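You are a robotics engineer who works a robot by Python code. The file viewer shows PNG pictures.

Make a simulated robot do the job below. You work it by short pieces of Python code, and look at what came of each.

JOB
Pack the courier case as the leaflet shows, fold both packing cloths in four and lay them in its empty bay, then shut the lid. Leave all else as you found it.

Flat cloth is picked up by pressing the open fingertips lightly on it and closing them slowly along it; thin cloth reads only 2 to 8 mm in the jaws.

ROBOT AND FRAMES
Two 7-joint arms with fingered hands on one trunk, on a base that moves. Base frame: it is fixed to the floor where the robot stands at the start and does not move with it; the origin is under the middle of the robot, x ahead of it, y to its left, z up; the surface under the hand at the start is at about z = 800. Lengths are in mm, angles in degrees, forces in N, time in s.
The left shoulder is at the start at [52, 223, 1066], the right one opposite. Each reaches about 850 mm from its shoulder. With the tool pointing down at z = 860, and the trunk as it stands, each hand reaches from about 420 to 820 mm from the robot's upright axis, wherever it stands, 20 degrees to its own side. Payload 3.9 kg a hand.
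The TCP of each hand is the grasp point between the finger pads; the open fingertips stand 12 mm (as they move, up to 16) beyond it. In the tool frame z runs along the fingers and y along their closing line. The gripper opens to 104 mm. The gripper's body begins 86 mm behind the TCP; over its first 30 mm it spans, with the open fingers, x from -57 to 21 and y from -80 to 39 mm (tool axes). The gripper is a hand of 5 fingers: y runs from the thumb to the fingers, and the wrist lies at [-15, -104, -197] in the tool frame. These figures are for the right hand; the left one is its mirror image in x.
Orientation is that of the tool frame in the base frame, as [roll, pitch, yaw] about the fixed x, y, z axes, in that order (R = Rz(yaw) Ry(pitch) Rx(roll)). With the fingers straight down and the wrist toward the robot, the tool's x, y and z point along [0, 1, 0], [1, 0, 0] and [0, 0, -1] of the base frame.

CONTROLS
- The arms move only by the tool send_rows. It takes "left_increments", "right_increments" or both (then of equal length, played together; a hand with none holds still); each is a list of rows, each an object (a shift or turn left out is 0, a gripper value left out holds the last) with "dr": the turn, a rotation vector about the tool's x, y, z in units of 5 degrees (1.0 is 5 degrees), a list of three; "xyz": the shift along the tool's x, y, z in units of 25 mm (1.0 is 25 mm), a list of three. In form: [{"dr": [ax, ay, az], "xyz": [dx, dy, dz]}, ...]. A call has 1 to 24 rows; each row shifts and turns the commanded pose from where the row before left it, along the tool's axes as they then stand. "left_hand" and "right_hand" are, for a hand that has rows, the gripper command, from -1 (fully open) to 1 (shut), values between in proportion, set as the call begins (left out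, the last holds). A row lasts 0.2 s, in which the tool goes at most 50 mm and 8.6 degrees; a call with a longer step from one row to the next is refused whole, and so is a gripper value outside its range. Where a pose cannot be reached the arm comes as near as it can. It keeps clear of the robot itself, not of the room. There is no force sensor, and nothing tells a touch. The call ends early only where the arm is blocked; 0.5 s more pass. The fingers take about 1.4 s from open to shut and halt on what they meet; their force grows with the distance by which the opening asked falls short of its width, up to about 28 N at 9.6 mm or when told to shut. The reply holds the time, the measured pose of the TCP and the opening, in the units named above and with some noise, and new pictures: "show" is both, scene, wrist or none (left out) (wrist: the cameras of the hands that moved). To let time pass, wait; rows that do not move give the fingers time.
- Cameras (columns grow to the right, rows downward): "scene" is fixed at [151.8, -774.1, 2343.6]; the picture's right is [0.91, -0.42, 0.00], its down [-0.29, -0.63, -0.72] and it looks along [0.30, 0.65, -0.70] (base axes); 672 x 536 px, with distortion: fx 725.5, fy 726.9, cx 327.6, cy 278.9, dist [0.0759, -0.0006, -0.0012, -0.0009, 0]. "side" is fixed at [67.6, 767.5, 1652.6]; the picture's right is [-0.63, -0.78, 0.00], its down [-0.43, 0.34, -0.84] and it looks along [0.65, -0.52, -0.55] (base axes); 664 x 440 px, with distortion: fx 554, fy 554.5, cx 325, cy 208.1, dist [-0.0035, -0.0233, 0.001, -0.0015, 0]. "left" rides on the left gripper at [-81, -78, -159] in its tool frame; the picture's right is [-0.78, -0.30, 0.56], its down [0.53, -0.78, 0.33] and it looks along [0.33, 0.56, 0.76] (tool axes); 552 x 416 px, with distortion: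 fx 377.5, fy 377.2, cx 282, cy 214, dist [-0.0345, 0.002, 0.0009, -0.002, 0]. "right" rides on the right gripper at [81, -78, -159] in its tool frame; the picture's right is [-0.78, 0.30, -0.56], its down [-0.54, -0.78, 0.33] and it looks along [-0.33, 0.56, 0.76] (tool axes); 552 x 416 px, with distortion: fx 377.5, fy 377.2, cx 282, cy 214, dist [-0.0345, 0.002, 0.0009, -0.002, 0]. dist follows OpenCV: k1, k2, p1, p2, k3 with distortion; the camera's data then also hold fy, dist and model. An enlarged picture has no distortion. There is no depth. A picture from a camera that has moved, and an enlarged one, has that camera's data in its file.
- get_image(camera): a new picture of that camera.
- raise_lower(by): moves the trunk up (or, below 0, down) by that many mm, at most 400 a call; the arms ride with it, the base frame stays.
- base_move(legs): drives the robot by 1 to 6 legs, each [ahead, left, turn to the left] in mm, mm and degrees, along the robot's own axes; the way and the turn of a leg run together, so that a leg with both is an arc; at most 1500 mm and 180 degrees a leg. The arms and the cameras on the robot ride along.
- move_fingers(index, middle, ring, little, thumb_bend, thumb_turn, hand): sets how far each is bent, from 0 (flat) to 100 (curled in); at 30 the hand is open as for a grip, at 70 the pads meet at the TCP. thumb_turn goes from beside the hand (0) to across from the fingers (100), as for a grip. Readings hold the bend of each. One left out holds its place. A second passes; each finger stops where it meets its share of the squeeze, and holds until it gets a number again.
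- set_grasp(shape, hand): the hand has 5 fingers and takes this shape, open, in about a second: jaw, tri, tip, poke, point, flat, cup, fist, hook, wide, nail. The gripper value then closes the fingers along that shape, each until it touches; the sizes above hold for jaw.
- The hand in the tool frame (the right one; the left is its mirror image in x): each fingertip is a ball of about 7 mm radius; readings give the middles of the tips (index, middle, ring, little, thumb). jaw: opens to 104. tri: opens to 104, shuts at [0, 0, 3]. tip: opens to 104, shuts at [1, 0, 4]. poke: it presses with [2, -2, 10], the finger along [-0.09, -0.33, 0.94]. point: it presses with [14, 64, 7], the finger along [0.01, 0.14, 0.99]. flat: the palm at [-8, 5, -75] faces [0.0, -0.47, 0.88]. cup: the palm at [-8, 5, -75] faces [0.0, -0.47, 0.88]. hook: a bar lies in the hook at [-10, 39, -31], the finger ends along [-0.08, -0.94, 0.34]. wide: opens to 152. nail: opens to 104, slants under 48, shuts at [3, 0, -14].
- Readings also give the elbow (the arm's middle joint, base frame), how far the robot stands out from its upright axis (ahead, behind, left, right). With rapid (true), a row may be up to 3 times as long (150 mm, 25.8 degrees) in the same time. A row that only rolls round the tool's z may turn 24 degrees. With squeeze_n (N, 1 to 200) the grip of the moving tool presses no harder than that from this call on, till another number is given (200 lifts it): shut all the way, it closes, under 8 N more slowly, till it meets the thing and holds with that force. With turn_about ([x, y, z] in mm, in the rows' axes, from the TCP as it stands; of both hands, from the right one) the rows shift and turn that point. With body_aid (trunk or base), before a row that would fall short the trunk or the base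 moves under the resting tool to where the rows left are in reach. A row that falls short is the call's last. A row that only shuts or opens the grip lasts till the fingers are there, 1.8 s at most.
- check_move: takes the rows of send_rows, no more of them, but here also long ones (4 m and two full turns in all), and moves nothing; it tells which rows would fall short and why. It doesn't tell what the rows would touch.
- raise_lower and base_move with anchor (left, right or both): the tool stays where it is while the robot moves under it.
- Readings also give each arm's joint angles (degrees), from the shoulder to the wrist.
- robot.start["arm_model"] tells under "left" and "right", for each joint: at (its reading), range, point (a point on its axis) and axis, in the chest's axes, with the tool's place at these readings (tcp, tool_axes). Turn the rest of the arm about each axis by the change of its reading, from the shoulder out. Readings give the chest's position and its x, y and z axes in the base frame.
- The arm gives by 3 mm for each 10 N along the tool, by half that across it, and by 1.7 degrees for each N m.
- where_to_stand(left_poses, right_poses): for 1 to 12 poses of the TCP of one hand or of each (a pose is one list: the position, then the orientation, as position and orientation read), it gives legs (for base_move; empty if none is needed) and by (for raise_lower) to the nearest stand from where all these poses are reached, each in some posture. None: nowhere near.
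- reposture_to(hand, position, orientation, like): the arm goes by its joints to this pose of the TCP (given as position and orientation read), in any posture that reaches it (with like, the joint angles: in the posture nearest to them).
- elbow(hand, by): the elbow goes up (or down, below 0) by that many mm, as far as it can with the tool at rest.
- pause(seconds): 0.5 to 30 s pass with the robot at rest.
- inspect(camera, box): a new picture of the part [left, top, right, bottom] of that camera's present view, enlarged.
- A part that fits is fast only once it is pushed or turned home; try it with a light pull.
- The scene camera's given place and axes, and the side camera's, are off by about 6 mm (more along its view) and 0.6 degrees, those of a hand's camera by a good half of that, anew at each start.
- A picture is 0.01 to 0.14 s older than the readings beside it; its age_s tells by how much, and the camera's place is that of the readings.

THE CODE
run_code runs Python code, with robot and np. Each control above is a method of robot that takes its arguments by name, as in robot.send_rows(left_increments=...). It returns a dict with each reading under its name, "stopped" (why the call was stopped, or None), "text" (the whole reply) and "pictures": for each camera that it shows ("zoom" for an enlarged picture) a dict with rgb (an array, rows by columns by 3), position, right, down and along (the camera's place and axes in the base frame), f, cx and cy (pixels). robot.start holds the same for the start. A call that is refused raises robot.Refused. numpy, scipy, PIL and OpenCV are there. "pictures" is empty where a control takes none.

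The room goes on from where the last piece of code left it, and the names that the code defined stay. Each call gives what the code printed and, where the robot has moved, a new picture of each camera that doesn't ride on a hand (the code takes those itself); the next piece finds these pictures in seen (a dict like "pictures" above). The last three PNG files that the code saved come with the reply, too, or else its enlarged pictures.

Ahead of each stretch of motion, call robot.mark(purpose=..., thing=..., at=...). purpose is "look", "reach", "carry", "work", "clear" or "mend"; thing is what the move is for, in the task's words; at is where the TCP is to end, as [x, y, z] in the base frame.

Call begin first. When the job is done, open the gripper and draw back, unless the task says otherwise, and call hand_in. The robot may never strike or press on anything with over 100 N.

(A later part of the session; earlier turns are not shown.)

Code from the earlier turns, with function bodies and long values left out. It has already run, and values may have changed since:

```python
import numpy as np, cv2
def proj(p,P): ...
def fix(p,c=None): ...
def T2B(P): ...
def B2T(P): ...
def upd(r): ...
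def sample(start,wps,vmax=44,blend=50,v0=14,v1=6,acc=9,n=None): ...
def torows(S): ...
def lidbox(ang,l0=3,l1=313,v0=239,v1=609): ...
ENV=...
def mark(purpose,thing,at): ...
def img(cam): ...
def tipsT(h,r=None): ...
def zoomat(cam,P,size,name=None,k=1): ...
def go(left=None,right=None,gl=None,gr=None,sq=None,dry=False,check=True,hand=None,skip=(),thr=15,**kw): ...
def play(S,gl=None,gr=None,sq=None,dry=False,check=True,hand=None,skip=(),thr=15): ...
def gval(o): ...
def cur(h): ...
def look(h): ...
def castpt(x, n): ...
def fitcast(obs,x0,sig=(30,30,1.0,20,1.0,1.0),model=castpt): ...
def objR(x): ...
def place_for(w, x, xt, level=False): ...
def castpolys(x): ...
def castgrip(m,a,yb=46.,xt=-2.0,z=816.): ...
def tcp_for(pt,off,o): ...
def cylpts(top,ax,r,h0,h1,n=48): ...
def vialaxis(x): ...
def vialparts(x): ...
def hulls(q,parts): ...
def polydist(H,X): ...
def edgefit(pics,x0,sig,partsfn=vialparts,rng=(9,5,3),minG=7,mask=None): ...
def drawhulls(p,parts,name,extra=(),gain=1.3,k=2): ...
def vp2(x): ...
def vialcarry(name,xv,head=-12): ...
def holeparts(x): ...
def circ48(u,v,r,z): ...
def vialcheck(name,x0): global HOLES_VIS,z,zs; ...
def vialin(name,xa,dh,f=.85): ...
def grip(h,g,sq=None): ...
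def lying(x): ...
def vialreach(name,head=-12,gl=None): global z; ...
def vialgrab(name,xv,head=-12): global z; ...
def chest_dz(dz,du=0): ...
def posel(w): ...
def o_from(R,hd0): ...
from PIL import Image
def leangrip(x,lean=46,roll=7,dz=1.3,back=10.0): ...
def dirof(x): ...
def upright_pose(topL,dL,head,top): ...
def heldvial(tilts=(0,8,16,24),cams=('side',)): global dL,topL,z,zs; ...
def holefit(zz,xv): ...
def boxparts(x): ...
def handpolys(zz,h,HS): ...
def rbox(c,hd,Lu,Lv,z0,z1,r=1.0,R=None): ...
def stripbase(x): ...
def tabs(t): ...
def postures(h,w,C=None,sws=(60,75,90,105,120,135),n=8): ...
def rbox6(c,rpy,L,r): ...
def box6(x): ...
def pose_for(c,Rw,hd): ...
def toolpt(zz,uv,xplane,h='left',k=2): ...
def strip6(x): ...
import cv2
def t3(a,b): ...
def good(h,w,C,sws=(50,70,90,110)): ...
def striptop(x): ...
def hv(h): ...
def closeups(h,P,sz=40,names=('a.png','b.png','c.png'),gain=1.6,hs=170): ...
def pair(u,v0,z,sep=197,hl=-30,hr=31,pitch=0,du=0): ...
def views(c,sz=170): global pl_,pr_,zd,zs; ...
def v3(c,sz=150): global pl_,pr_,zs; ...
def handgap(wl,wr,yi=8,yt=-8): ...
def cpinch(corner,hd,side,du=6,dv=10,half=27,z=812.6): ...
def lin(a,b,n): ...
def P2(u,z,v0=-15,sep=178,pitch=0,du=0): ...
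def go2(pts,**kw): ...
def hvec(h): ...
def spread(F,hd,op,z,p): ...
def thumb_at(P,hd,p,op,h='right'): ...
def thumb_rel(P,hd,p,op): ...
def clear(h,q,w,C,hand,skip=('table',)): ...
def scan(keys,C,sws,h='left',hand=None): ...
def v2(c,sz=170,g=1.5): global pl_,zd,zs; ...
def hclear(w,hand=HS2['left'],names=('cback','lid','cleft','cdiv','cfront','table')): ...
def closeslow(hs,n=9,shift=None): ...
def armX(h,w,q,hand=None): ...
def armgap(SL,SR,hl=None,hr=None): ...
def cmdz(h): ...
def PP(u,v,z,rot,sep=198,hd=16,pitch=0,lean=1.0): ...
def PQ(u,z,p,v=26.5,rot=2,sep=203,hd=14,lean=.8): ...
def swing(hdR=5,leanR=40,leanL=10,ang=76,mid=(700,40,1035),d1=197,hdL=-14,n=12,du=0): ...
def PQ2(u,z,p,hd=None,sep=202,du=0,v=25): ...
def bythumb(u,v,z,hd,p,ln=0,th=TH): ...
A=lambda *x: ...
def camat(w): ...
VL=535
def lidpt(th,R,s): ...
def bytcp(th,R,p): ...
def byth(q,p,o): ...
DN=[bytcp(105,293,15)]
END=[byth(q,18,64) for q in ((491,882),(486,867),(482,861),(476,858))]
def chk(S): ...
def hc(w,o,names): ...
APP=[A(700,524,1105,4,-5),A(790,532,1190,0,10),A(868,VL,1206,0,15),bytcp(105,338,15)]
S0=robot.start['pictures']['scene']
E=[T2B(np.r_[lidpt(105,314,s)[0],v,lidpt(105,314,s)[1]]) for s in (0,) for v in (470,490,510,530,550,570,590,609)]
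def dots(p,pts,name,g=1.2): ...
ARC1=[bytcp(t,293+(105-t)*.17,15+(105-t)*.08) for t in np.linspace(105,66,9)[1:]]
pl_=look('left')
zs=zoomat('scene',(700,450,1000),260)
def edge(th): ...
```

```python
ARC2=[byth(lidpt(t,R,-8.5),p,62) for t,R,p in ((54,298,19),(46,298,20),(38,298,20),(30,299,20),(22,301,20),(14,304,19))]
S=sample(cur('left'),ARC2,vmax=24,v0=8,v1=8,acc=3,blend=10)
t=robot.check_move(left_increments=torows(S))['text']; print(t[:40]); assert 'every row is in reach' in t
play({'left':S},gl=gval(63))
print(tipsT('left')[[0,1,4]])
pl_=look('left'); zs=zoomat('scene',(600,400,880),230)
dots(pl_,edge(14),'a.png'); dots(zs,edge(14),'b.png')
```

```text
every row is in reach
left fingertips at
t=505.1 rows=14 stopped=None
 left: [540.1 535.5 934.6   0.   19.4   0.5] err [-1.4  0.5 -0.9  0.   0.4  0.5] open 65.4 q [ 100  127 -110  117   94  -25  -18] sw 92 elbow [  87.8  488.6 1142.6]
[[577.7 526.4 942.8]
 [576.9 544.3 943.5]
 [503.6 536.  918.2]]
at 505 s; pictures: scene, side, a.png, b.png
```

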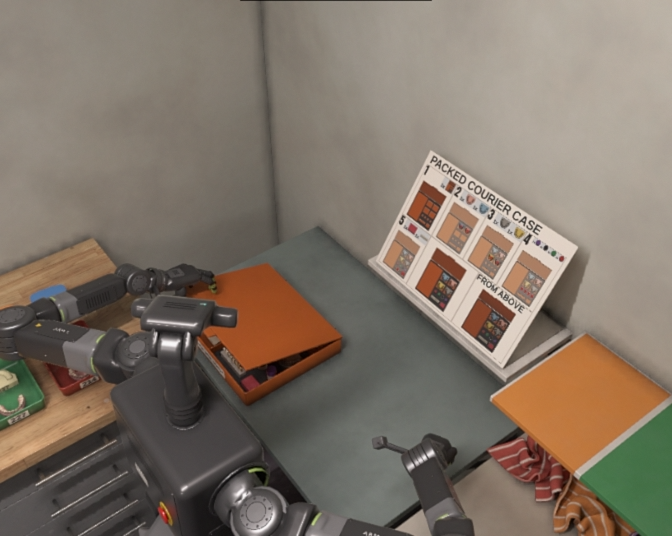

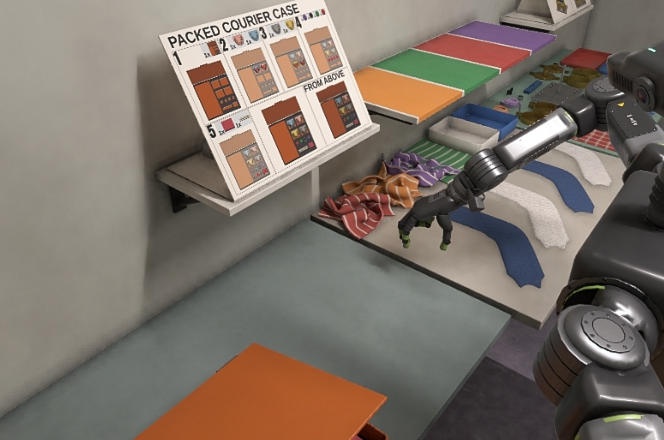

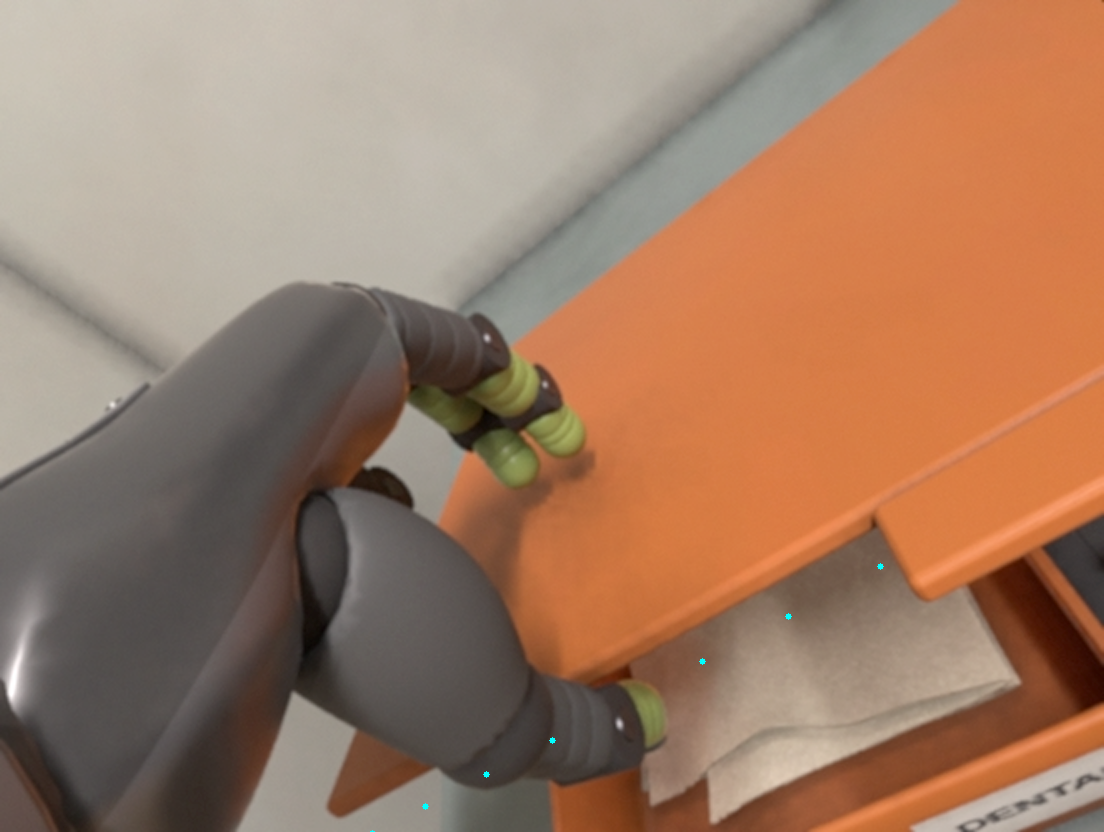

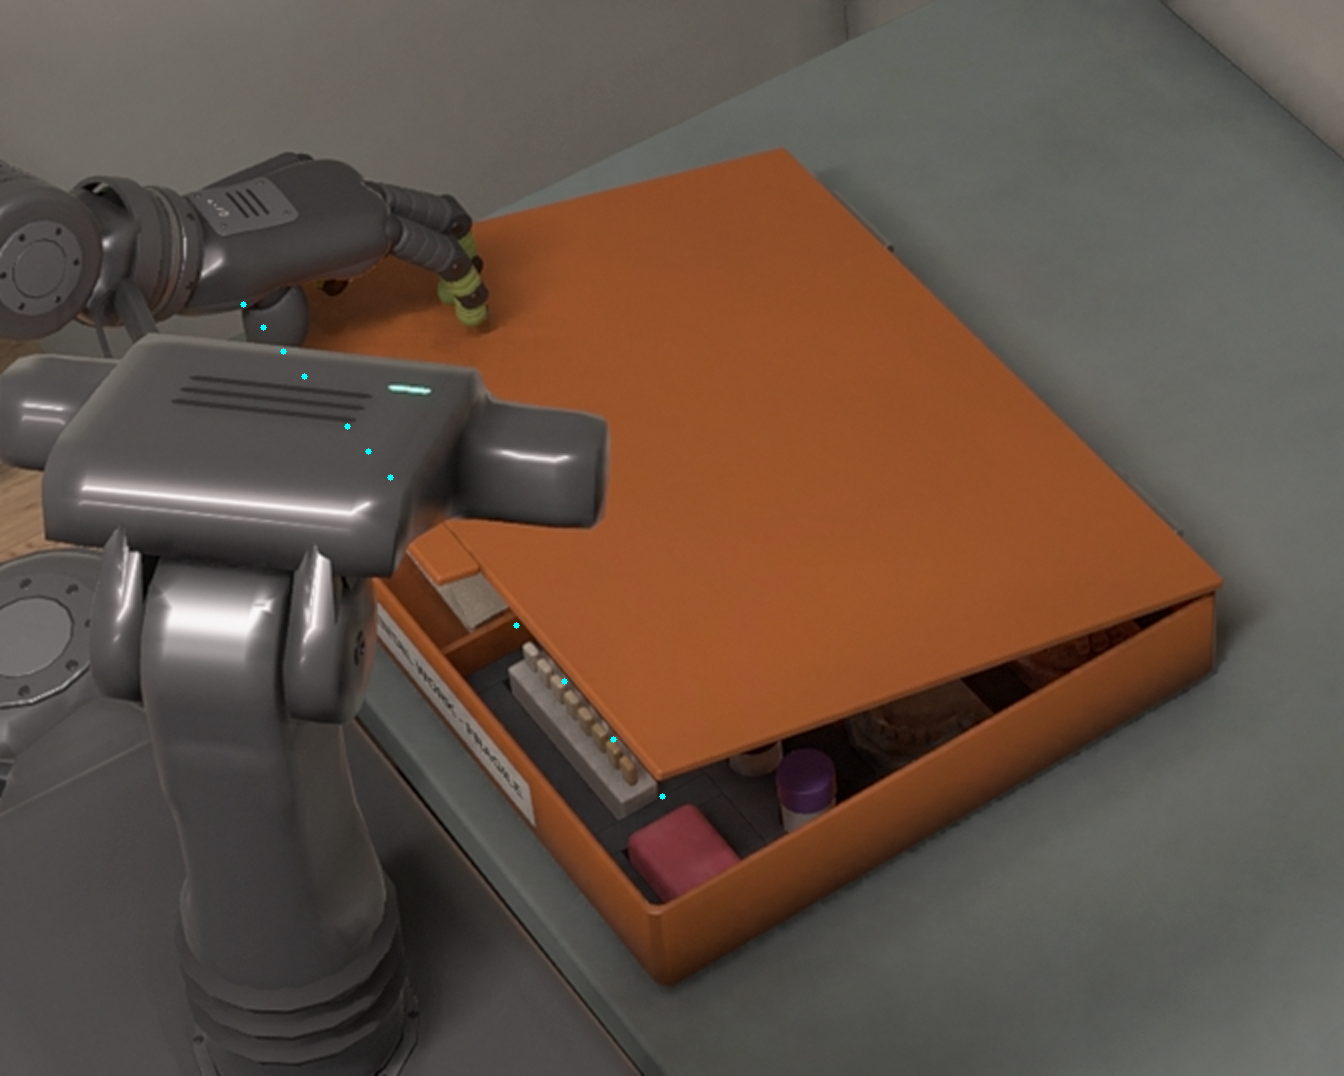

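```python
END=[byth(q,p,65) for q,p in (((496,895),18),((490,878),17),((486,866),16),((482.5,860),16),((477,857),16))]
S=sample(cur('left'),END,vmax=9,v0=6,v1=2.5,acc=.7,blend=4); print(len(S)-1)
for w in END: print(hc(w,65,{k:ENV[k] for k in ('bench','trays','cfront')}|{'closed':lidbox(0)}))
t=robot.check_move(left_increments=torows(S))['text']; print(t[:40]); assert 'every row is in reach' in t
play({'left':S})
print(tipsT('left')[[0,1,4]])
pl_=look('left'); zs=zoomat('scene',(600,400,850),230)
dots(pl_,edge(0),'a.png'); dots(zs,edge(0),'b.png')
```

```text
12
{'bench': (55.1, 'thumb'), 'trays': (87.0, 'wrist'), 'cfront': (33.3, 'thumb'), 'closed': (26.3, 'thumb')}
{'bench': (45.0, 'thumb'), 'trays': (74.5, 'wrist'), 'cfront': (16.3, 'thumb'), 'closed': (9.3, 'thumb')}
{'bench': (40.8, 'thumb'), 'trays': (67.3, 'wrist'), 'cfront': (5.2, 'thumb'), 'closed': (-1.1, 'thumb')}
{'bench': (37.3, 'thumb'), 'trays': (60.8, 'wrist'), 'cfront': (2.6, 'thumb'), 'closed': (0.4, 'thumb')}
{'bench': (31.8, 'thumb'), 'trays': (54.6, 'wrist'), 'cfront': (6.7, 'thumb'), 'closed': (5.9, 'thumb')}
every row is in reach
left fingertips at
t=508.1 rows=12 stopped=None
 left: [515.9 535.  870.5  -0.2  15.7  -0.1] err [ 1.6  0.   0.2 -0.2 -0.3 -0.1] open 63.1 q [ 101  127 -120  115   96  -20  -25] sw 97 elbow [  86.   486.  1130.5]
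[[553.9 525.9 876.3]
 [553.2 543.8 876.9]
 [478.4 535.5 856.5]]
at 508 s; pictures: scene, side, a.png, b.png
```

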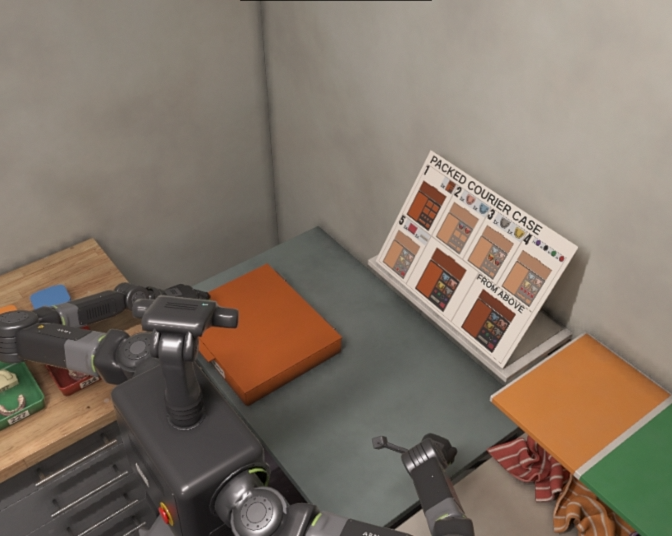

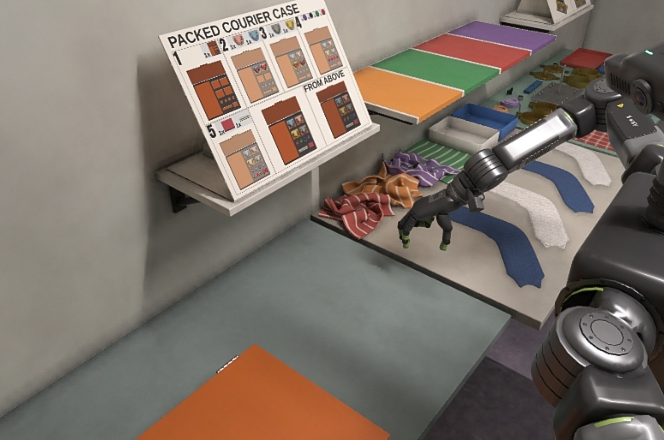

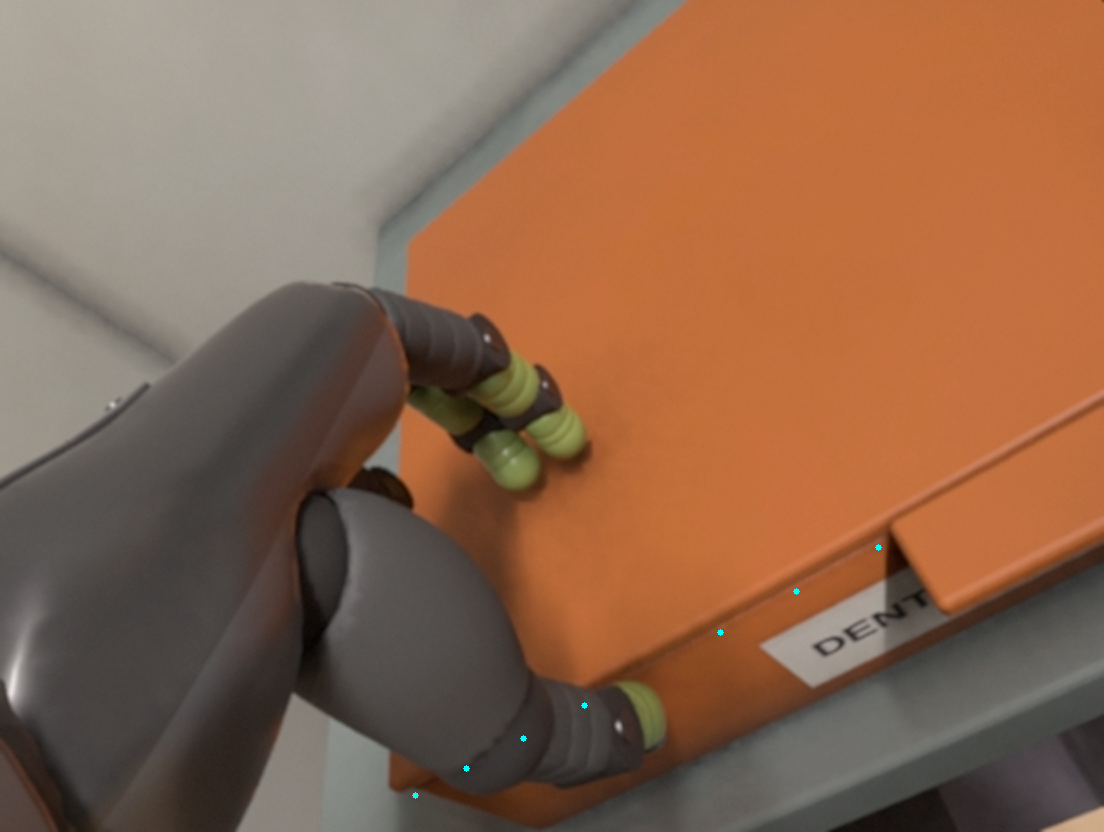

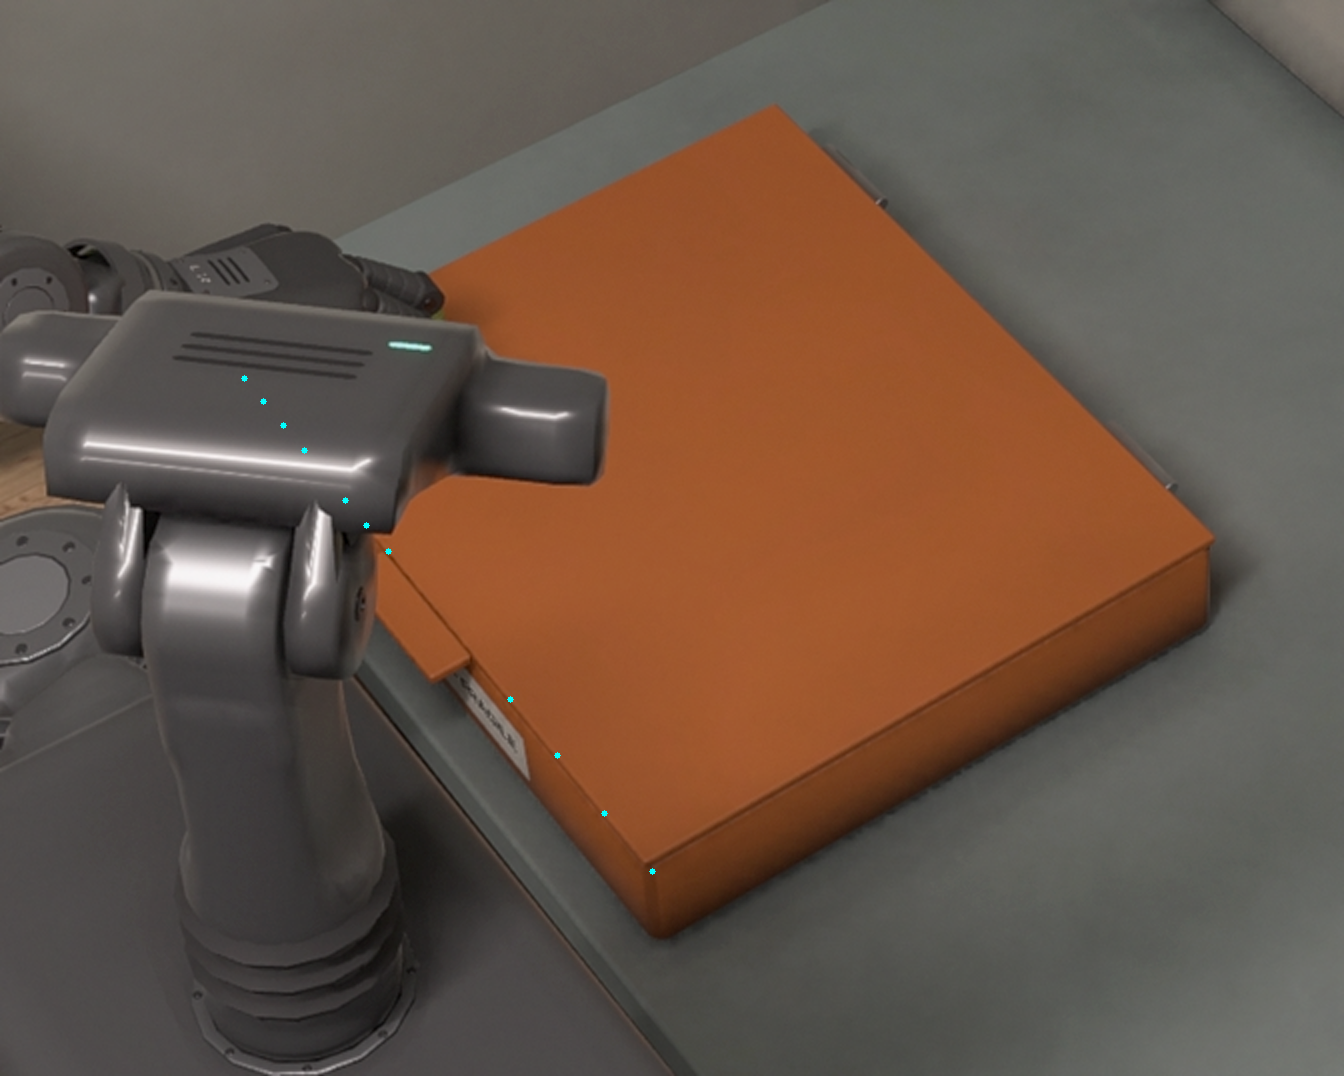

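```python
w=cur('left')
U=[w+[-2,0,40,0,-3,0],A(535,525,1010,0,4)]
S=sample(w,U,vmax=30,v0=12,v1=6,blend=20)
print(min(hc(x,104,{'b':ENV['bench']})['b'] for x in S))
rows=torows(S); t=robot.check_move(left_increments=rows)['text']; print(t[:40]); assert 'every row is in reach' in t
mark('clear','courier case',U[-1])
r=robot.send_rows(left_increments=rows,right_increments=[{}]*len(rows),left_hand=-1.0,right_hand=-1.0,squeeze_n=25); upd(r)
print(r['stopped'],cur('left'),cur('right'),r['left_opening'],r['right_opening'],B2T(r['left_elbow']))
pl_=look('left'); drawhulls(pl_,[],'a.png',gain=1.1)
zs=zoomat('scene',(640,300,840),150); drawhulls(zs,[],'b.png',gain=1.3)
now=img('scene'); Image.fromarray(np.hstack([S0['rgb'],now['rgb']])).save('c.png')
```

```text
(32.5, 'thumb')
every row is in reach
left fingertips at
None [ 534.1  524.  1009.2    0.     4.1    0. ] [ 691.5 -207.9  891.1   28.1    0.6    0.3] 96.8 98.5 [ 117.2  510.3 1173.1]
at 514 s; pictures: scene, side, a.png, b.png, c.png
```

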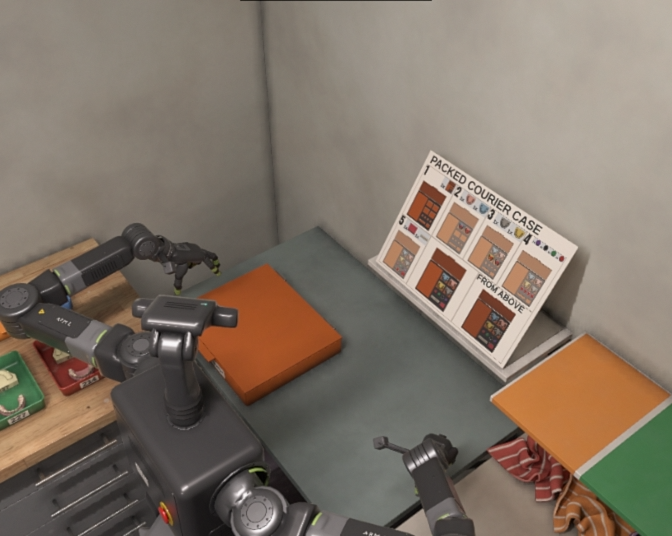

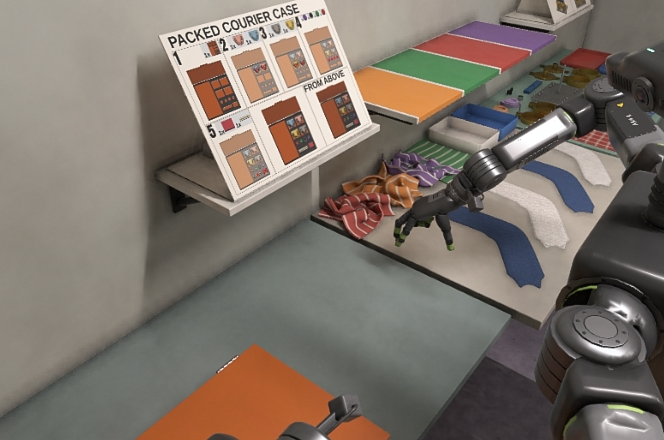

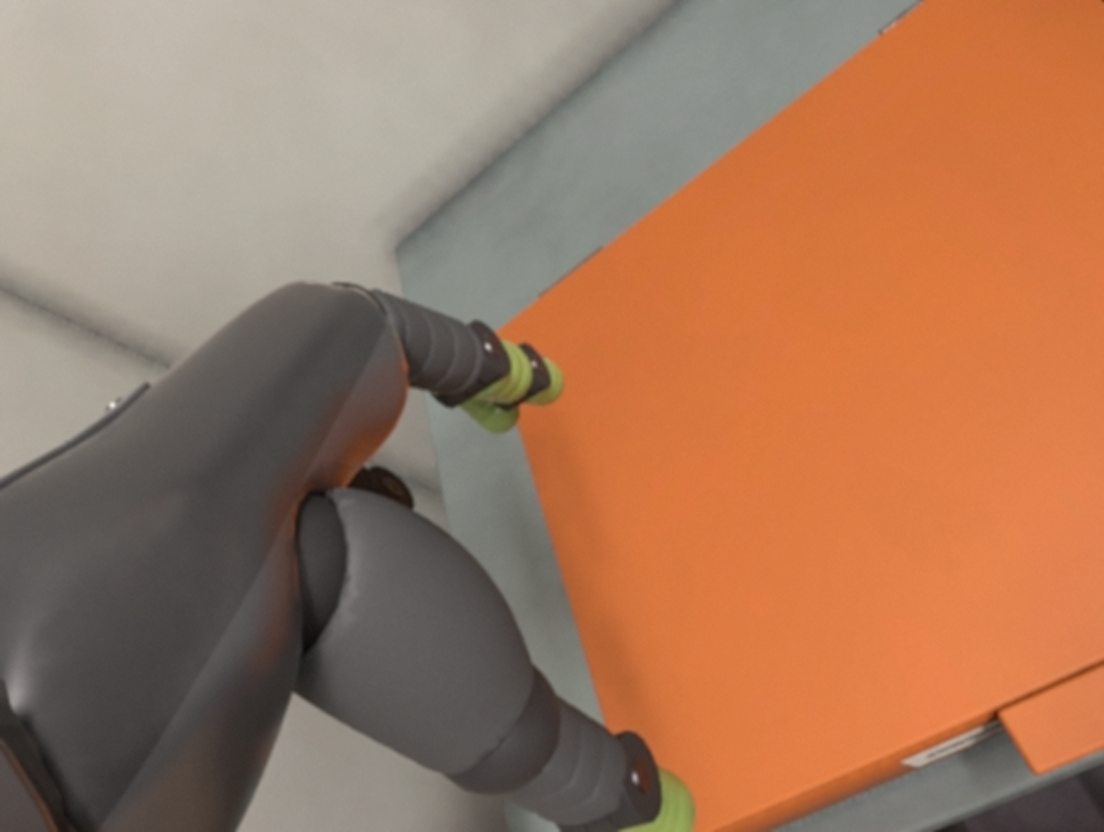

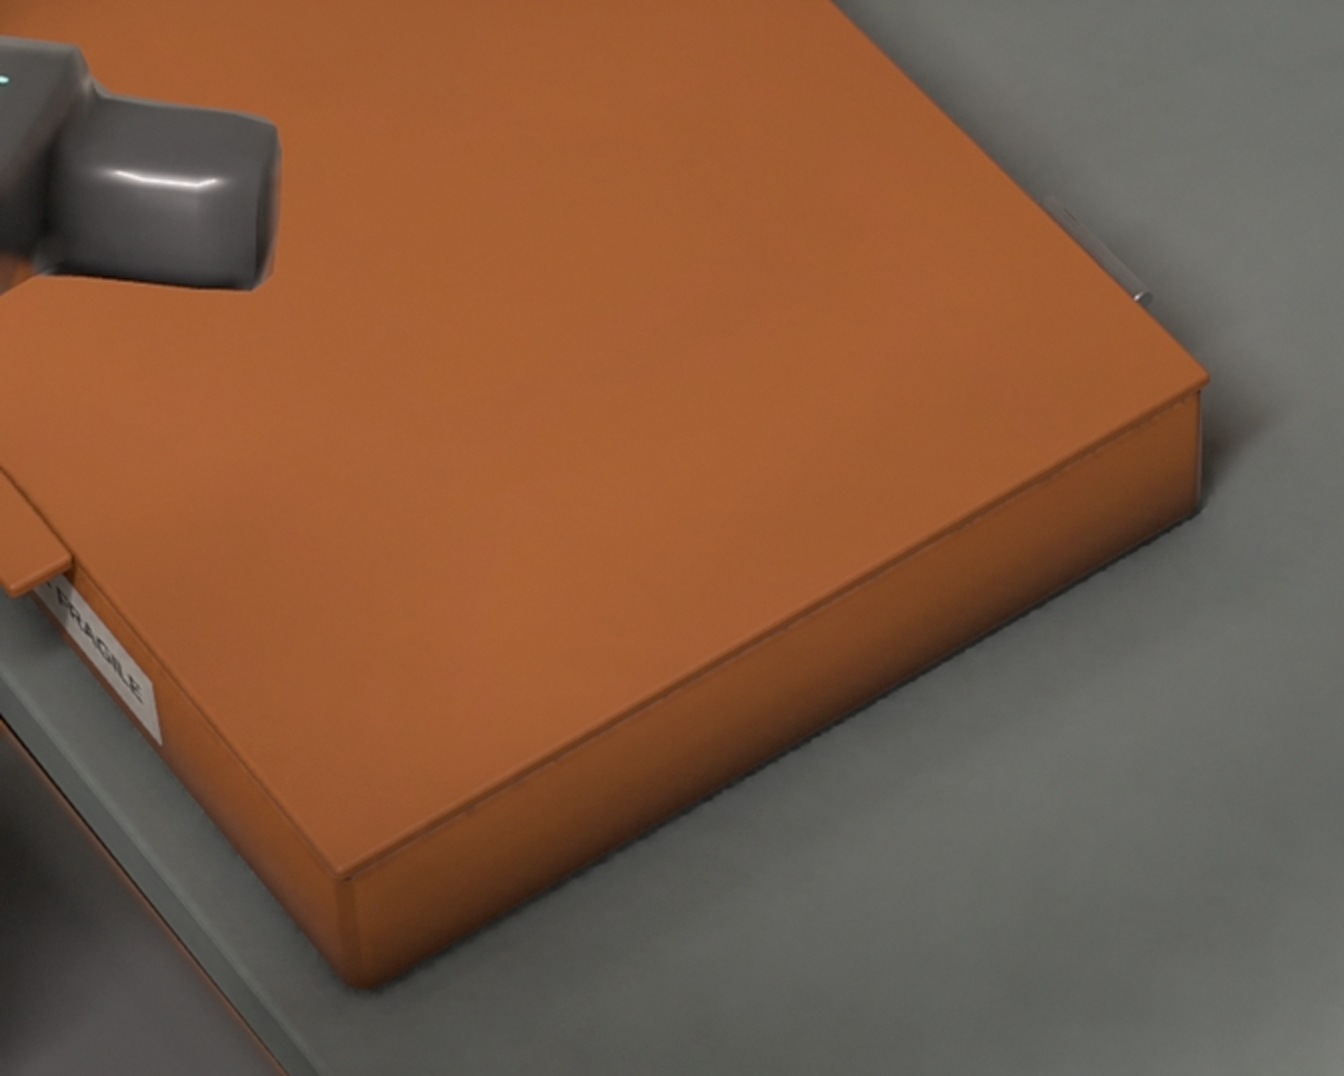

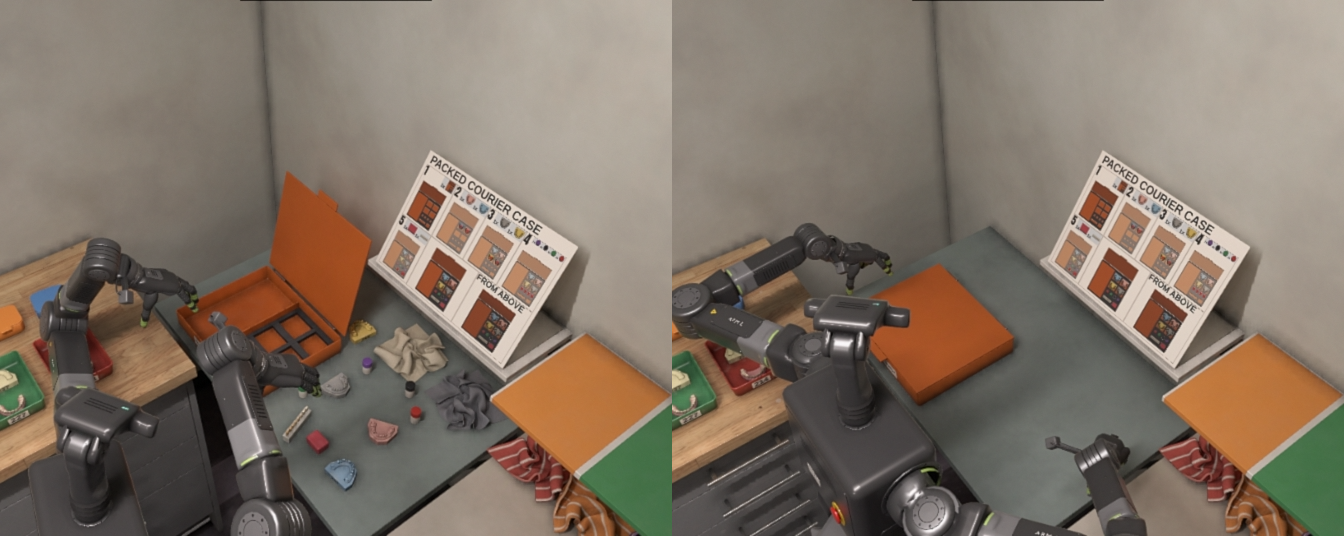

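Request:
hand_in()

```text
Handed in.
```

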